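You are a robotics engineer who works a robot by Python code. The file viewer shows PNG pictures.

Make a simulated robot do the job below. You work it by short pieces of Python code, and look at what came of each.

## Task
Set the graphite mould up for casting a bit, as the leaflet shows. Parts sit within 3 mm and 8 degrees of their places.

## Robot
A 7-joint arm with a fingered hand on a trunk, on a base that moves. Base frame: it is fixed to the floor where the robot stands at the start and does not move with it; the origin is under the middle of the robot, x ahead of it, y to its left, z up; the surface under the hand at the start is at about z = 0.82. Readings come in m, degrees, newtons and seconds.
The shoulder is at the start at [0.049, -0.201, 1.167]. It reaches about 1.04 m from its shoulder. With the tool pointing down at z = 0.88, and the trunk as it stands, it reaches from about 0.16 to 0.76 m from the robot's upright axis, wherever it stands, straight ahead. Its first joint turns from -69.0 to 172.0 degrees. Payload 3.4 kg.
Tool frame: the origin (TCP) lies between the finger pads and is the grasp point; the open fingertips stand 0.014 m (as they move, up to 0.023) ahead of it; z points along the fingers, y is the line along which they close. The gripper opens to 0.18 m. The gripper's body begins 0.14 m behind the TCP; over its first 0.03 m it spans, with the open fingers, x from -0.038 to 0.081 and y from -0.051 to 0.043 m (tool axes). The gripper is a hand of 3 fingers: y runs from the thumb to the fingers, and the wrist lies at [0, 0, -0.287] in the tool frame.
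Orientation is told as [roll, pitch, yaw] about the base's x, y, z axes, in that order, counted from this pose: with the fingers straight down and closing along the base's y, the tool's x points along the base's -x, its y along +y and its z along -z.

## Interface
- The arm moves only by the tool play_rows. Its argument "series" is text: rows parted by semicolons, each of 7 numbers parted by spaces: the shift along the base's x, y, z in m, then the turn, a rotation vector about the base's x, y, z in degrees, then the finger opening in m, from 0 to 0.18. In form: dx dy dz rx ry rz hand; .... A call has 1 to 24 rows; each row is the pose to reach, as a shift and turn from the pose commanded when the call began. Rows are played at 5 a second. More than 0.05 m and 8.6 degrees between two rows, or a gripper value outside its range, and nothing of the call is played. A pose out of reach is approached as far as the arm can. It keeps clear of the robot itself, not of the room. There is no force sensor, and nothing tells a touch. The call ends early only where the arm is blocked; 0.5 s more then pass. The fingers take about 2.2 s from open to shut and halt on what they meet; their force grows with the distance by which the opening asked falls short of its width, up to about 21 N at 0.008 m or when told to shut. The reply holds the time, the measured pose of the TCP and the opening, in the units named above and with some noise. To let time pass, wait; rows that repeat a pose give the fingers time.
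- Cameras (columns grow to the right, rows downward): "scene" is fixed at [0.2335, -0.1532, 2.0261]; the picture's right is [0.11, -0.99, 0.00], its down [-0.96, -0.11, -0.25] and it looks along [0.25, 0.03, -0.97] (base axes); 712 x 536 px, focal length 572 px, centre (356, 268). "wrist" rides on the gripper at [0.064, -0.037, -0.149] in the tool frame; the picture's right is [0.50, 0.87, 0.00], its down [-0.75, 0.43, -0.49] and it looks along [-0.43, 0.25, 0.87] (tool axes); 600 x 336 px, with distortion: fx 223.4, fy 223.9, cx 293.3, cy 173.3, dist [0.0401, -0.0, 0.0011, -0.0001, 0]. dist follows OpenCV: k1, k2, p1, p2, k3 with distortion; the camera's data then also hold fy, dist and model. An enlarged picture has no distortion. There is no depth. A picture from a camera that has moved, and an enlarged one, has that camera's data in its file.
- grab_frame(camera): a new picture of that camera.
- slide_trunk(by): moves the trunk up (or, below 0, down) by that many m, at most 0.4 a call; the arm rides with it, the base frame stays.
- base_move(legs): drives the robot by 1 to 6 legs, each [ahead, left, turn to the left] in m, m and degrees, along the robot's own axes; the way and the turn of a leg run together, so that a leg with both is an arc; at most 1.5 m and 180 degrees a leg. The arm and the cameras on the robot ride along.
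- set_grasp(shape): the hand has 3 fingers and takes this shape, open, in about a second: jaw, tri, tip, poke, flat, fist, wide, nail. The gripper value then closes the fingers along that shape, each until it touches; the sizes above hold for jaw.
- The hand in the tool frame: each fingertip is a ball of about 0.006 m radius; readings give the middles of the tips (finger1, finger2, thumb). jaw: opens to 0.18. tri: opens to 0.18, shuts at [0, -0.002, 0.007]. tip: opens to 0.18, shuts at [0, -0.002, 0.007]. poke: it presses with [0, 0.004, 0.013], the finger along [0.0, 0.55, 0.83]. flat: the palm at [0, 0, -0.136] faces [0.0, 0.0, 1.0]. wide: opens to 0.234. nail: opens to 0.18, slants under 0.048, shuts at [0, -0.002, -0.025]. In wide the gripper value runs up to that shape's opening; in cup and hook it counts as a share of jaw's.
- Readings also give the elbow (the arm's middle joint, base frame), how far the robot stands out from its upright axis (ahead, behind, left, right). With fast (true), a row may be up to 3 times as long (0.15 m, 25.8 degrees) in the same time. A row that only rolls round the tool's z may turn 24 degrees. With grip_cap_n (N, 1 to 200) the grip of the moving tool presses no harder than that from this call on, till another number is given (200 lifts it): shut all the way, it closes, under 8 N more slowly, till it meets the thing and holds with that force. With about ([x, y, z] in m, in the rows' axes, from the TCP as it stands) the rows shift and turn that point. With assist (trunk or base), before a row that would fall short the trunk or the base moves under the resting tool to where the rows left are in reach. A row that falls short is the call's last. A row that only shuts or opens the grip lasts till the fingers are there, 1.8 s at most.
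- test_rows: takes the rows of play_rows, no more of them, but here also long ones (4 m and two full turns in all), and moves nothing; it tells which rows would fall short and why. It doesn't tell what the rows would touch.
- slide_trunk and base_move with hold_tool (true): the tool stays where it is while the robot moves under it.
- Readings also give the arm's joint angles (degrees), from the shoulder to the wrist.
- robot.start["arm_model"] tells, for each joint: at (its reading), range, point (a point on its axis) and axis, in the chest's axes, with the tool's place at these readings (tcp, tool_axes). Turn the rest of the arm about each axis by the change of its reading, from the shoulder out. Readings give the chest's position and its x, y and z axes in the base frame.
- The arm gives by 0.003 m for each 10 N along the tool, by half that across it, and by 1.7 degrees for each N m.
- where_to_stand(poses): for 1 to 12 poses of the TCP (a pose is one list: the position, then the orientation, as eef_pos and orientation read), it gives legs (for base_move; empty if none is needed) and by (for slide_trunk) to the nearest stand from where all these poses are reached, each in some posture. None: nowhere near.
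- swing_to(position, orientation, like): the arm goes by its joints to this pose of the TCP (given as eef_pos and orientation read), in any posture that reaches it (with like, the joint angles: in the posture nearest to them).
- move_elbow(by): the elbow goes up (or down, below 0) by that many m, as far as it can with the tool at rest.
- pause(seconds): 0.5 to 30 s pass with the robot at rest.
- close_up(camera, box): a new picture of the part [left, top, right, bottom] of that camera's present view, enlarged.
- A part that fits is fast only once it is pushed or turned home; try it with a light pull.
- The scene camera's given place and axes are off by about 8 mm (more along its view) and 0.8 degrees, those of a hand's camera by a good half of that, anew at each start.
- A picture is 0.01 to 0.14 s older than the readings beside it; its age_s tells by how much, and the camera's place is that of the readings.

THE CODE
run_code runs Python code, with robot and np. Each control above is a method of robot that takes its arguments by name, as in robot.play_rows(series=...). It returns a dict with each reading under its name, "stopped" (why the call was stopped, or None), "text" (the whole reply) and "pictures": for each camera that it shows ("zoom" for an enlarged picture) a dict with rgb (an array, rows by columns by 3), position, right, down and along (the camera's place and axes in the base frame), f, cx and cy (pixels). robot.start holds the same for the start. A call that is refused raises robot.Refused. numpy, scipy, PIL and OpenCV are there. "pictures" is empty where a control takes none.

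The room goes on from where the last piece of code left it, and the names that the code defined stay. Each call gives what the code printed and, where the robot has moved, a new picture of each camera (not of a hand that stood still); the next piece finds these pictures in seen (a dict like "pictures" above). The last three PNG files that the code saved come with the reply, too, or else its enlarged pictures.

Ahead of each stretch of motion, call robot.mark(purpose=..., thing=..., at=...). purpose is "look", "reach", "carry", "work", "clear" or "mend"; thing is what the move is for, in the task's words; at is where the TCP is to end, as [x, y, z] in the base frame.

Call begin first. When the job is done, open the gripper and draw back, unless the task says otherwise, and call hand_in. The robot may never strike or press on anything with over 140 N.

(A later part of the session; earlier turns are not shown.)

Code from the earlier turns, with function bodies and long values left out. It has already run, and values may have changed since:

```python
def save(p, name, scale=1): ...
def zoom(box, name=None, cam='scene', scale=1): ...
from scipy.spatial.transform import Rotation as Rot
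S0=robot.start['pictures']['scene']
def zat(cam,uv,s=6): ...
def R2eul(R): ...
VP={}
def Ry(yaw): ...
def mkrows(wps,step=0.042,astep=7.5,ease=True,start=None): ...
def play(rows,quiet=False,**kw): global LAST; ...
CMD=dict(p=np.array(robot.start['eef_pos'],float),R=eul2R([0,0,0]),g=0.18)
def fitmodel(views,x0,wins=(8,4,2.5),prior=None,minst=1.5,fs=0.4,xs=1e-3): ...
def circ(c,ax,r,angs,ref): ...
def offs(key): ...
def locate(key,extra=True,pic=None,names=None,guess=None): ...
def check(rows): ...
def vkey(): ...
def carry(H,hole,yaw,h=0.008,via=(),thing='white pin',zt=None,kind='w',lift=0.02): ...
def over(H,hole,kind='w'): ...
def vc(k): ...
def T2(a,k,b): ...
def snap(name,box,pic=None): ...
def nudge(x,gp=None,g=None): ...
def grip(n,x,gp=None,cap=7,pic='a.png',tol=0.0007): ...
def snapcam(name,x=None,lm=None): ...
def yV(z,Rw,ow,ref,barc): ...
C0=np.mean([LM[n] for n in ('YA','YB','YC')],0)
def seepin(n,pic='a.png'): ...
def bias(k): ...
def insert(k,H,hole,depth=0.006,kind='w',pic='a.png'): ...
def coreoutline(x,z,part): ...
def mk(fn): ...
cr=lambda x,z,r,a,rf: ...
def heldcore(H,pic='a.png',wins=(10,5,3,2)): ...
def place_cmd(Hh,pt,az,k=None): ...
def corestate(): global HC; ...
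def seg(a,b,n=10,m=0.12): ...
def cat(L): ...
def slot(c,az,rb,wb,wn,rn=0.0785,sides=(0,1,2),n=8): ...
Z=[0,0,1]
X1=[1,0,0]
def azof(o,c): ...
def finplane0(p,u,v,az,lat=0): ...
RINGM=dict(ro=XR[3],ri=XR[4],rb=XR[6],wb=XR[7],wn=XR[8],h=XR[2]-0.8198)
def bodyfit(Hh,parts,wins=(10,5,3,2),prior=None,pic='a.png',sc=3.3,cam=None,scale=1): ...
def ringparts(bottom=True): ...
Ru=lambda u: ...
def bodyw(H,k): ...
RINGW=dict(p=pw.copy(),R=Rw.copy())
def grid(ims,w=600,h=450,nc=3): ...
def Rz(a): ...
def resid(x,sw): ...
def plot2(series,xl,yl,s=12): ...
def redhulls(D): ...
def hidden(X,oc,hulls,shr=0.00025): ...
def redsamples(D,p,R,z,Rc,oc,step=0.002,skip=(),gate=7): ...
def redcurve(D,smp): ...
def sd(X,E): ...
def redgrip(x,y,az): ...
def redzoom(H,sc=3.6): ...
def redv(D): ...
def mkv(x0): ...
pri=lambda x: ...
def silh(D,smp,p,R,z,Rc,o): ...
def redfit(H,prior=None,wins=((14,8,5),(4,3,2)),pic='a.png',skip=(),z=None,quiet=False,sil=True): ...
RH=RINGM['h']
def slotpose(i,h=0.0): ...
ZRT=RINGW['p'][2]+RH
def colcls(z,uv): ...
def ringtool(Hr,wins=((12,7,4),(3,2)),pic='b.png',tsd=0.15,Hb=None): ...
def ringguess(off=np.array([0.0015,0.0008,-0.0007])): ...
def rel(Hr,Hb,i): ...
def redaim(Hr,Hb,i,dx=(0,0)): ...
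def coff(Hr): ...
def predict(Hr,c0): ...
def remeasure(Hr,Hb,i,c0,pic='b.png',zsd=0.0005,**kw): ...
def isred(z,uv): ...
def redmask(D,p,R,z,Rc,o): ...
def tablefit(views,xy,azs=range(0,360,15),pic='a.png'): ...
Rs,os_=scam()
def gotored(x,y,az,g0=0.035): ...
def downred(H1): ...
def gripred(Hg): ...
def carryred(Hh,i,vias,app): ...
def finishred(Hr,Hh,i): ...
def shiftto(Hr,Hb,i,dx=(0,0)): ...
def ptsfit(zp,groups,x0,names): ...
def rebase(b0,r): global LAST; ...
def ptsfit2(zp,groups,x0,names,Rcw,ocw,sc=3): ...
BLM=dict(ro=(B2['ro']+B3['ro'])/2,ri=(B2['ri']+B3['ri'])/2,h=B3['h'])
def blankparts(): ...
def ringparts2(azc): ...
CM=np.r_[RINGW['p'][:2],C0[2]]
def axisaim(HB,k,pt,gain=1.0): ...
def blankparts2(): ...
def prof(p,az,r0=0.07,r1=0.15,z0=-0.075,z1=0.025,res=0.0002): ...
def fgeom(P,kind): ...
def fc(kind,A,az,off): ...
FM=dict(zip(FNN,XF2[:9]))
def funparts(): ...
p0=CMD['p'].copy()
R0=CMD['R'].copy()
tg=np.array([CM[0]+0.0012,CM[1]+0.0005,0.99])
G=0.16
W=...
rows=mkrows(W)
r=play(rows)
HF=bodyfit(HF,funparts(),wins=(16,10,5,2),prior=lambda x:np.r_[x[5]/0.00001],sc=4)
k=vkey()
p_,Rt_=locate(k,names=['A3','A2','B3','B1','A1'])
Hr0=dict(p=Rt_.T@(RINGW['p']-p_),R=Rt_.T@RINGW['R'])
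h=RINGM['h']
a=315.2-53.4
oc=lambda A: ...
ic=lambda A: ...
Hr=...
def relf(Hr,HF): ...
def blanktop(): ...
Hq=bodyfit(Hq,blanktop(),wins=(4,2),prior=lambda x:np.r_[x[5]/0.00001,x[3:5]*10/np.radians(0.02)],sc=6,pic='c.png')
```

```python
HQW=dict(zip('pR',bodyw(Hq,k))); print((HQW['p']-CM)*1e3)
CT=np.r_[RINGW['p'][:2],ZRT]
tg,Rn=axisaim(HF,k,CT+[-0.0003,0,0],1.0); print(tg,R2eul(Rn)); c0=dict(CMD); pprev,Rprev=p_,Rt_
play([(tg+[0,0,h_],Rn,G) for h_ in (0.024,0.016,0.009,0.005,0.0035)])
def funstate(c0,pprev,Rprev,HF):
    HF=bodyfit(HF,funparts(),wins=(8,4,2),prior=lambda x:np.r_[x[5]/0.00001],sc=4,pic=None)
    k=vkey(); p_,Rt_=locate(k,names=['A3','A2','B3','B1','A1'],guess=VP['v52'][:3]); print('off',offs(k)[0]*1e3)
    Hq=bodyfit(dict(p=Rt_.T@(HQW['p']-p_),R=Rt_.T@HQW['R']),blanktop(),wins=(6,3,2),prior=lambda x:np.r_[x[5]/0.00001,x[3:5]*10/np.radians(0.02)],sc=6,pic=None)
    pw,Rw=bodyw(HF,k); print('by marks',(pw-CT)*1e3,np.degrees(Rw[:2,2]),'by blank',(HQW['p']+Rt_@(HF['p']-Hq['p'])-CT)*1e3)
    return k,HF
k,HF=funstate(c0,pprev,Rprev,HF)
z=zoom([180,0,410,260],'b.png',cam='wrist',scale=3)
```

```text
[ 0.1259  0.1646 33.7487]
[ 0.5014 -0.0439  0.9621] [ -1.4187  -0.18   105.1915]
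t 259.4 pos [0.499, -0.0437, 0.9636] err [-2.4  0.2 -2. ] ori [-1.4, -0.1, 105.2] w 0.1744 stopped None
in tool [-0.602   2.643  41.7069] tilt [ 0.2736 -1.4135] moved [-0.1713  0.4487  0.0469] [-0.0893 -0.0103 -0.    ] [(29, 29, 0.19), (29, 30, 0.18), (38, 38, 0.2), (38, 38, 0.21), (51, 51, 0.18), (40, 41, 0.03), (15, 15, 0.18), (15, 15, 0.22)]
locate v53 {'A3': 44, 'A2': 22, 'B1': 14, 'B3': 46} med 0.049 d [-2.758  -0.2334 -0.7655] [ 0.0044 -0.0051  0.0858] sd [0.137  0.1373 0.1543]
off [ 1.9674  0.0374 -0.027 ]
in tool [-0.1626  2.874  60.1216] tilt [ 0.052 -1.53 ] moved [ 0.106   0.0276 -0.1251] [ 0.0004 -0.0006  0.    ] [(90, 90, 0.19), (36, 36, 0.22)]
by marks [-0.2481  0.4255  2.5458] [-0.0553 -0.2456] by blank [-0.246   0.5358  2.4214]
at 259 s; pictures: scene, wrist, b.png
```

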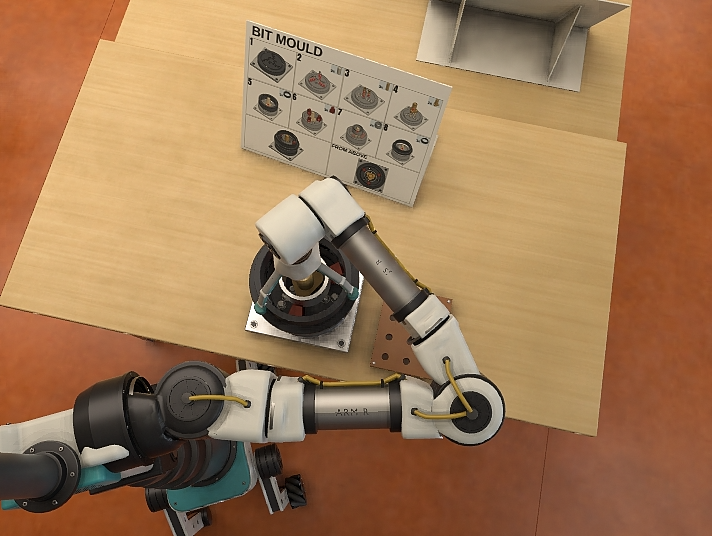

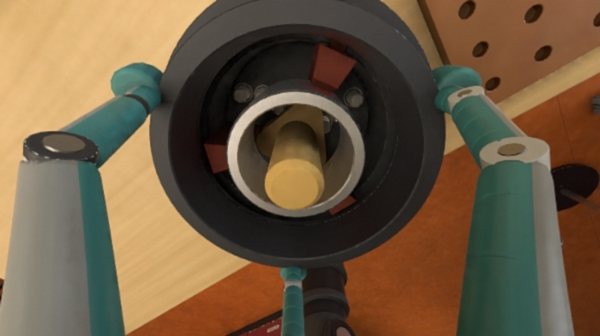

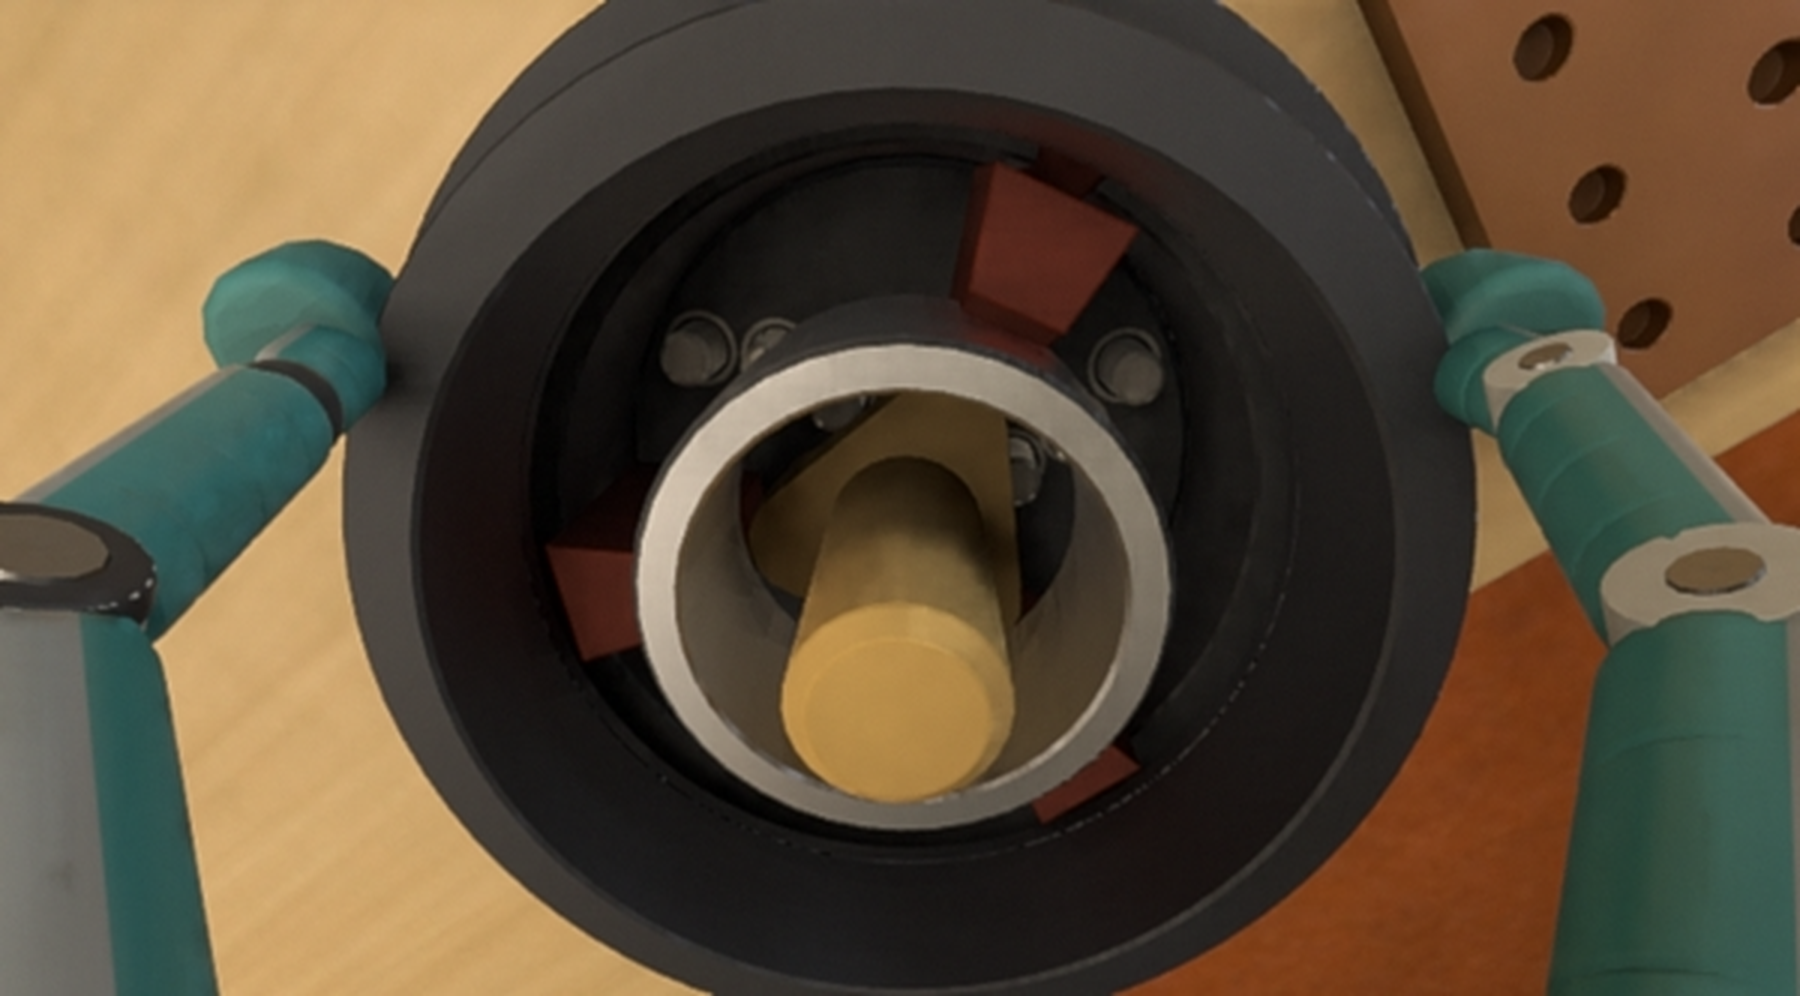

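```python
tg,Rn=axisaim(HF,k,CT+[-0.0001,0.0001,0],0.0); print(tg)
play([(tg+[0,0,h_],Rn,G) for h_ in (0.0012,-0.0008,-0.003,-0.0055,-0.0075,-0.0083)])
k,HF=funstate(c0,pprev,Rprev,HF)
```

```text
[ 0.5015 -0.0442  0.9631]
t 261.3 pos [0.501, -0.043, 0.9567] err [-0.5  1.2  1.9] ori [-1.4, 0.0, 105.4] w 0.1744 stopped None
in tool [-0.5842  2.5799 41.6556] tilt [ 0.2067 -1.4024] moved [ 0.0178 -0.0631 -0.0513] [0.011  0.0669 0.    ] [(29, 29, 0.01), (30, 30, 0.19), (36, 38, 0.21), (38, 38, 0.2), (51, 51, 0.01), (3, 41, 1.3), (15, 15, 0.19), (15, 15, 0.2)]
locate v54 {'A3': 45, 'A2': 22, 'B1': 5, 'B3': 46} med 0.048 d [-2.5714 -0.3259  0.7764] [ 0.0018 -0.0027  0.0358] sd [0.1244 0.1248 0.1504]
off [ 1.9441 -0.044  -1.2287]
in tool [-0.6986  2.8322 50.5298] tilt [ 0.2941 -1.571 ] moved [ 0.0575  0.1064 -0.0685] [ 0.0007 -0.      0.    ] [(90, 90, 0.18), (36, 36, 0.21)]
by marks [ 0.0629  0.0167 -7.0484] [-0.1871  0.0392] by blank [ 0.1523  0.1004 -7.1142]
at 261 s; pictures: scene, wrist, 1107_zoom.png, 1109_zoom.png, 1110_zoom.png
```

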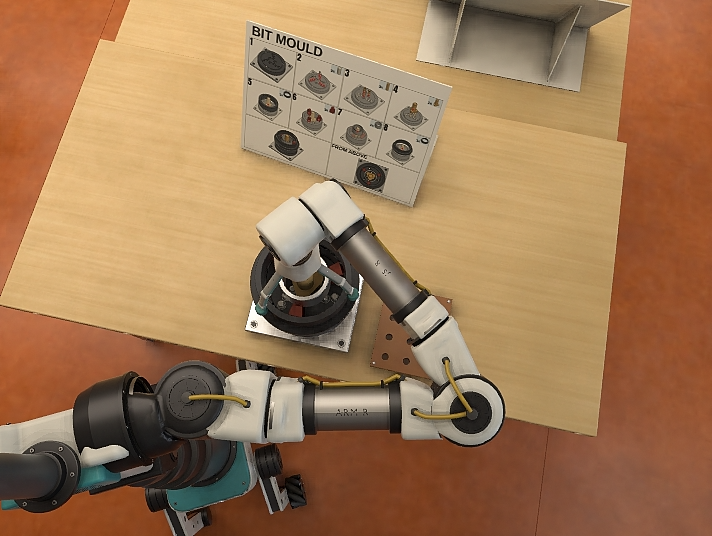

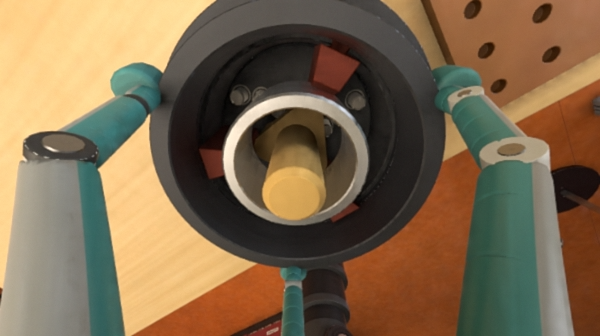

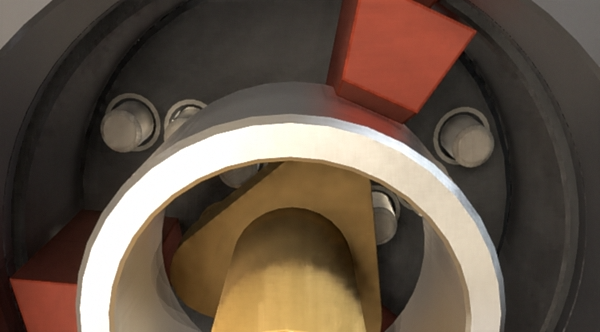

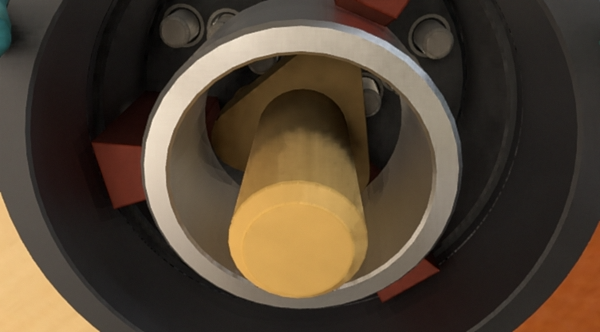

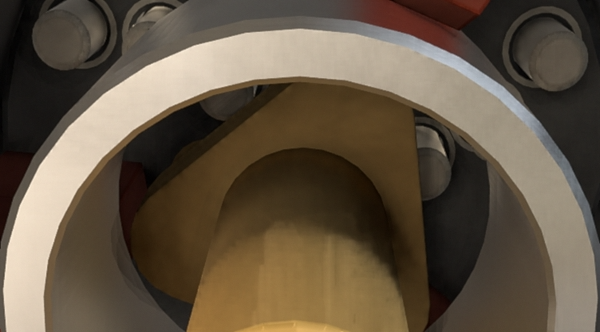

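```python
p0=CMD['p'].copy(); R0=CMD['R'].copy()
robot.mark(purpose='clear',thing='funnel ring',at=[0.47,-0.30,1.10])
play([(p0,R0,0.21),(p0+[0,0,0.001],R0,0.216)])
k,HF=funstate(c0,pprev,Rprev,HF)
z=zoom([180,0,410,260],'b.png',cam='wrist',scale=3)
```

```text
t 263.1 pos [0.4998, -0.044, 0.9564] err [-1.7  0.2  0.6] ori [-1.6, -0.1, 105.4] w 0.2155 stopped None
in tool [-0.3321  1.854  42.122 ] tilt [-0.0994 -1.3955] moved [ 0.2521 -0.7259  0.4664] [ 0.0069  0.3062 -0.    ] [(29, 29, 0.01), (27, 30, 0.2), (37, 38, 0.21), (38, 38, 0.21), (51, 51, 0.01), (4, 41, 1.2), (15, 15, 0.19), (15, 15, 0.19)]
locate v55 {'A3': 44, 'A2': 21, 'B1': 6, 'B3': 46} med 0.047 d [-2.1406  1.0387 -0.466 ] [ 0.0081 -0.0047  0.0588] sd [0.1252 0.126  0.1519]
off [ 2.4623 -0.0264 -0.5092]
in tool [-0.5208  2.0495 50.806 ] tilt [ 0.1461 -1.4539] moved [-0.0144 -0.0752 -0.0932] [-0.0001  0.0004 -0.    ] [(90, 90, 0.2), (36, 36, 0.21)]
by marks [ 0.2118  0.0306 -7.2109] [-0.1216  0.2214] by blank [ 0.1454 -0.0027 -7.3059]
at 263 s; pictures: scene, wrist, b.png
```

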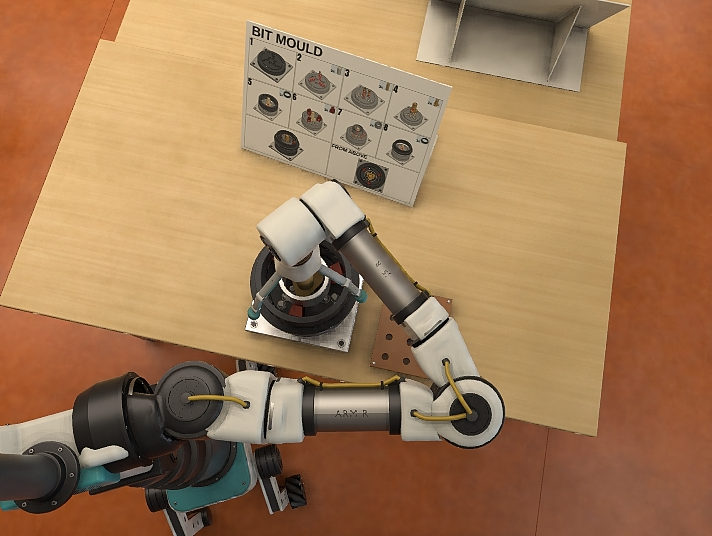

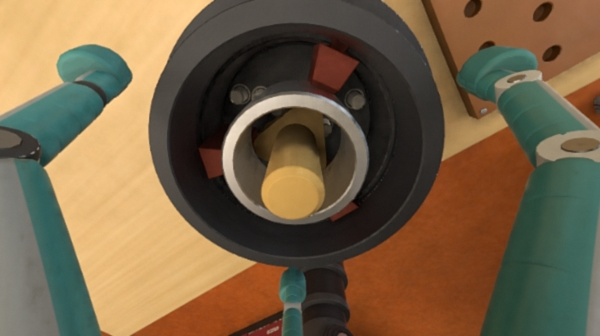

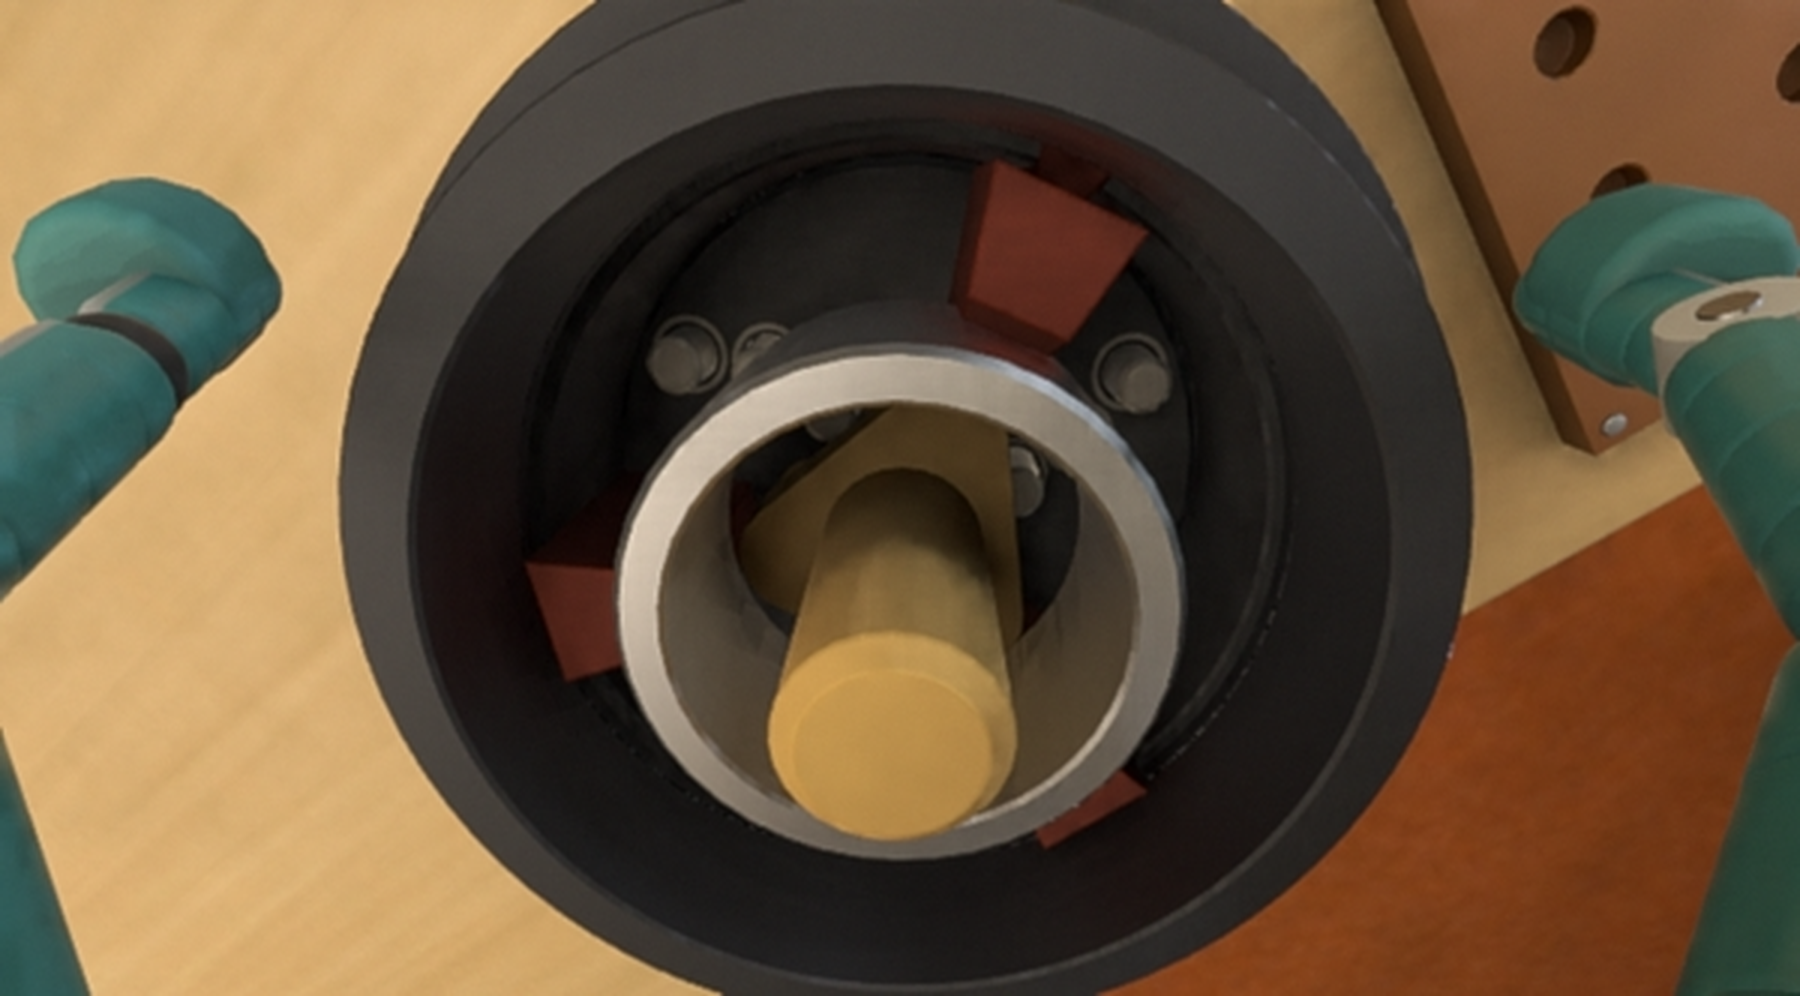

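```python
p0=CMD['p'].copy(); R0=CMD['R'].copy(); Rl=Ry(105.2)
rows=mkrows([(p0+[0,0,0.02],R0,0.22,0.016),(np.r_[p0[:2],1.04],Rl,0.22,0.035),(np.array([0.495,-0.10,1.085]),Rl,0.22),(np.array([0.47,-0.30,1.10]),Rl,0.22)]); check(rows)
r=play(rows); print(r['joint angles'])
ZM3=zat('scene',(305,283),4.5); save(ZM3,'a.png',2)
zl=zoom([255,120,420,205]); save(zl,'b.png',2)
```

```text
t 266.8 pos [0.4686, -0.2979, 1.102] err [-1.4  2.1  2. ] ori [0.1, 0.1, 105.2] w 0.2201 stopped None
[75.5, 135.7, -55.8, 100.8, -72.4, 106.6, -21.8]
at 267 s; pictures: scene, wrist, a.png, b.png
```

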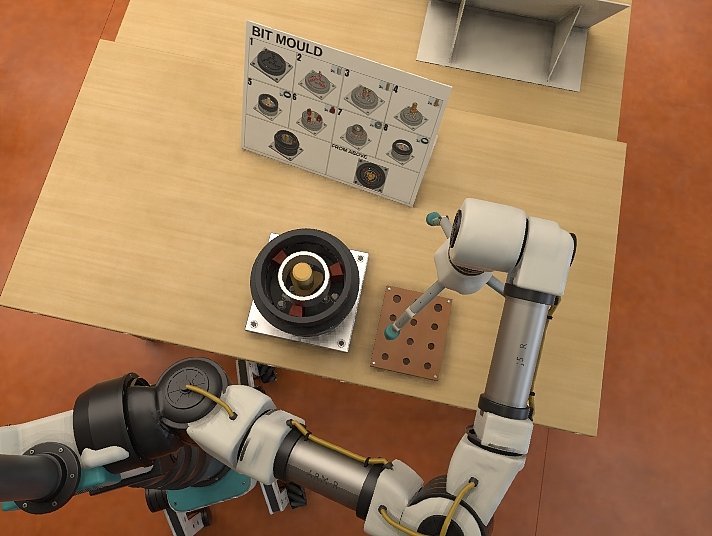

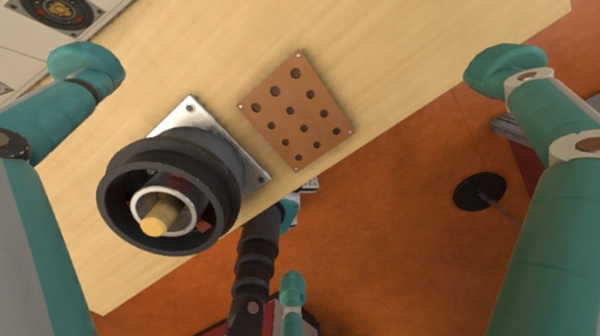

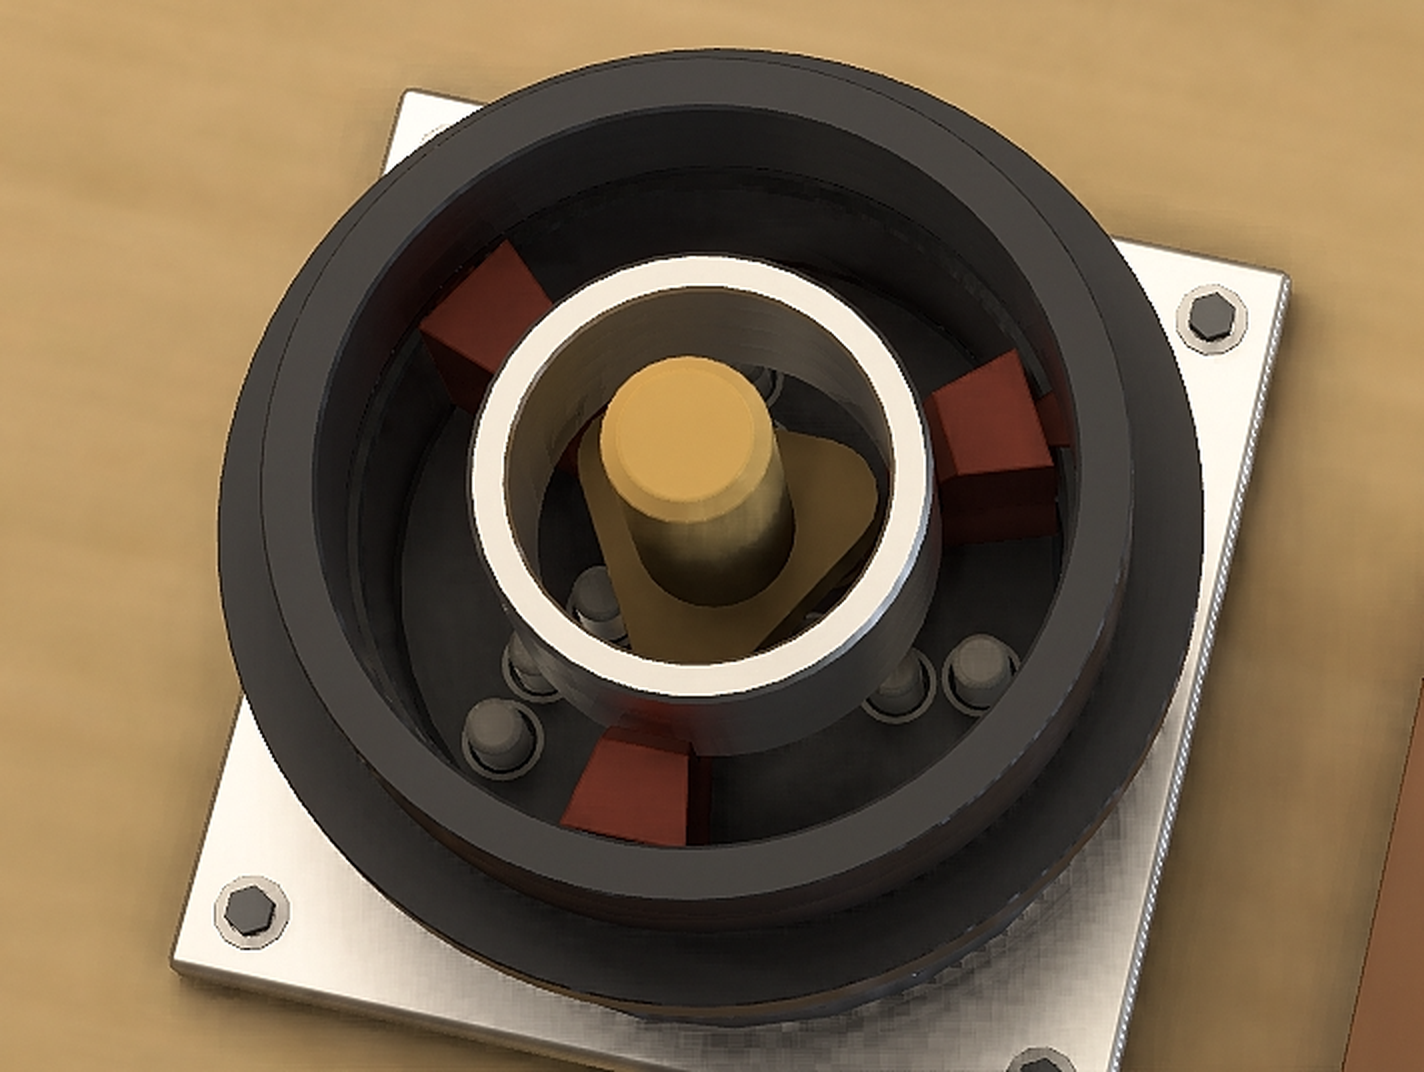

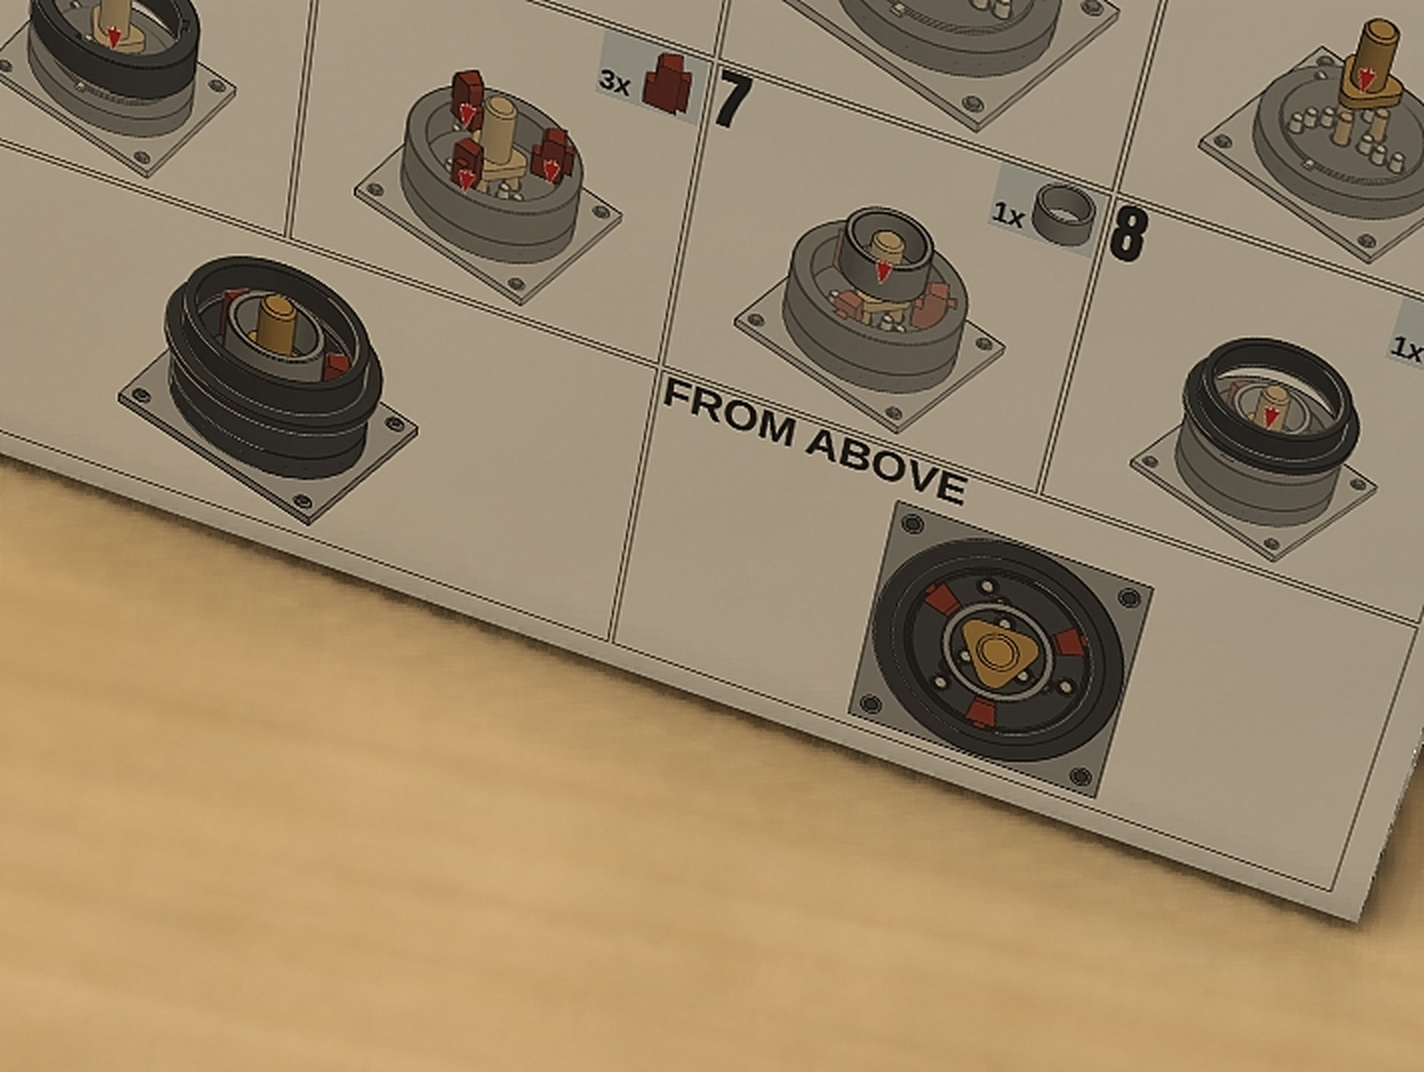

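```python
azs=np.degrees(np.arctan2(os_[1]-CM[1],os_[0]-CM[0]))
for nme,zc,cs in (('funnel',ZRT-0.0073,[(FM['rf'],FM['hf'],np.arange(-120,121,3)),(FM['ri']+0.0011,FM['h'],np.arange(0,360,3))]),('blank',C0[2]+0.0337,[(BLM['ro']-0.0015,BLM['h'],np.arange(0,360,4)),(BLM['ri']+0.001,BLM['h'],np.arange(0,360,4))]),('core top',0.999-0.003,[(0.018,0,np.arange(110,251,4))])):
    V=[(ZM3,Rs,os_,lambda x,c=c,zc=zc:circ([CM[0]+x[0],CM[1]+x[1],zc+c[1]],Z,c[0],azs+c[2],X1)) for c in cs]
    x,info=fitmodel(V,np.zeros(2),wins=(6,3,2)); print(nme,x*1e3,info)
a=robot.grab_frame(camera='scene')['pictures']['scene']
save(np.hstack([S0['rgb'],a['rgb']]),'a.png')
```

```text
funnel [0.2336 0.1204] [(72, 81, 0.2), (118, 120, 0.4)]
blank [0.5017 0.0256] [(90, 90, 0.39), (90, 90, 0.59)]
core top [-0.3348  0.1409] [(36, 36, 0.0)]
at 267 s; pictures: a.png
```

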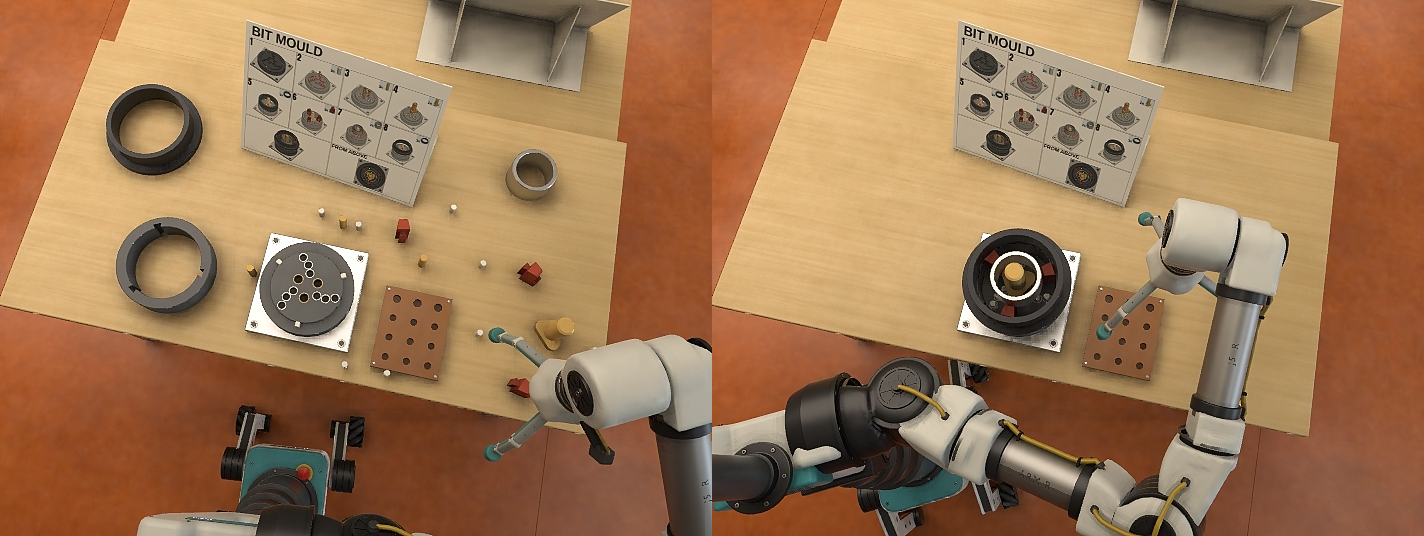

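Request:
hand_in()

```text
Handed in.
```

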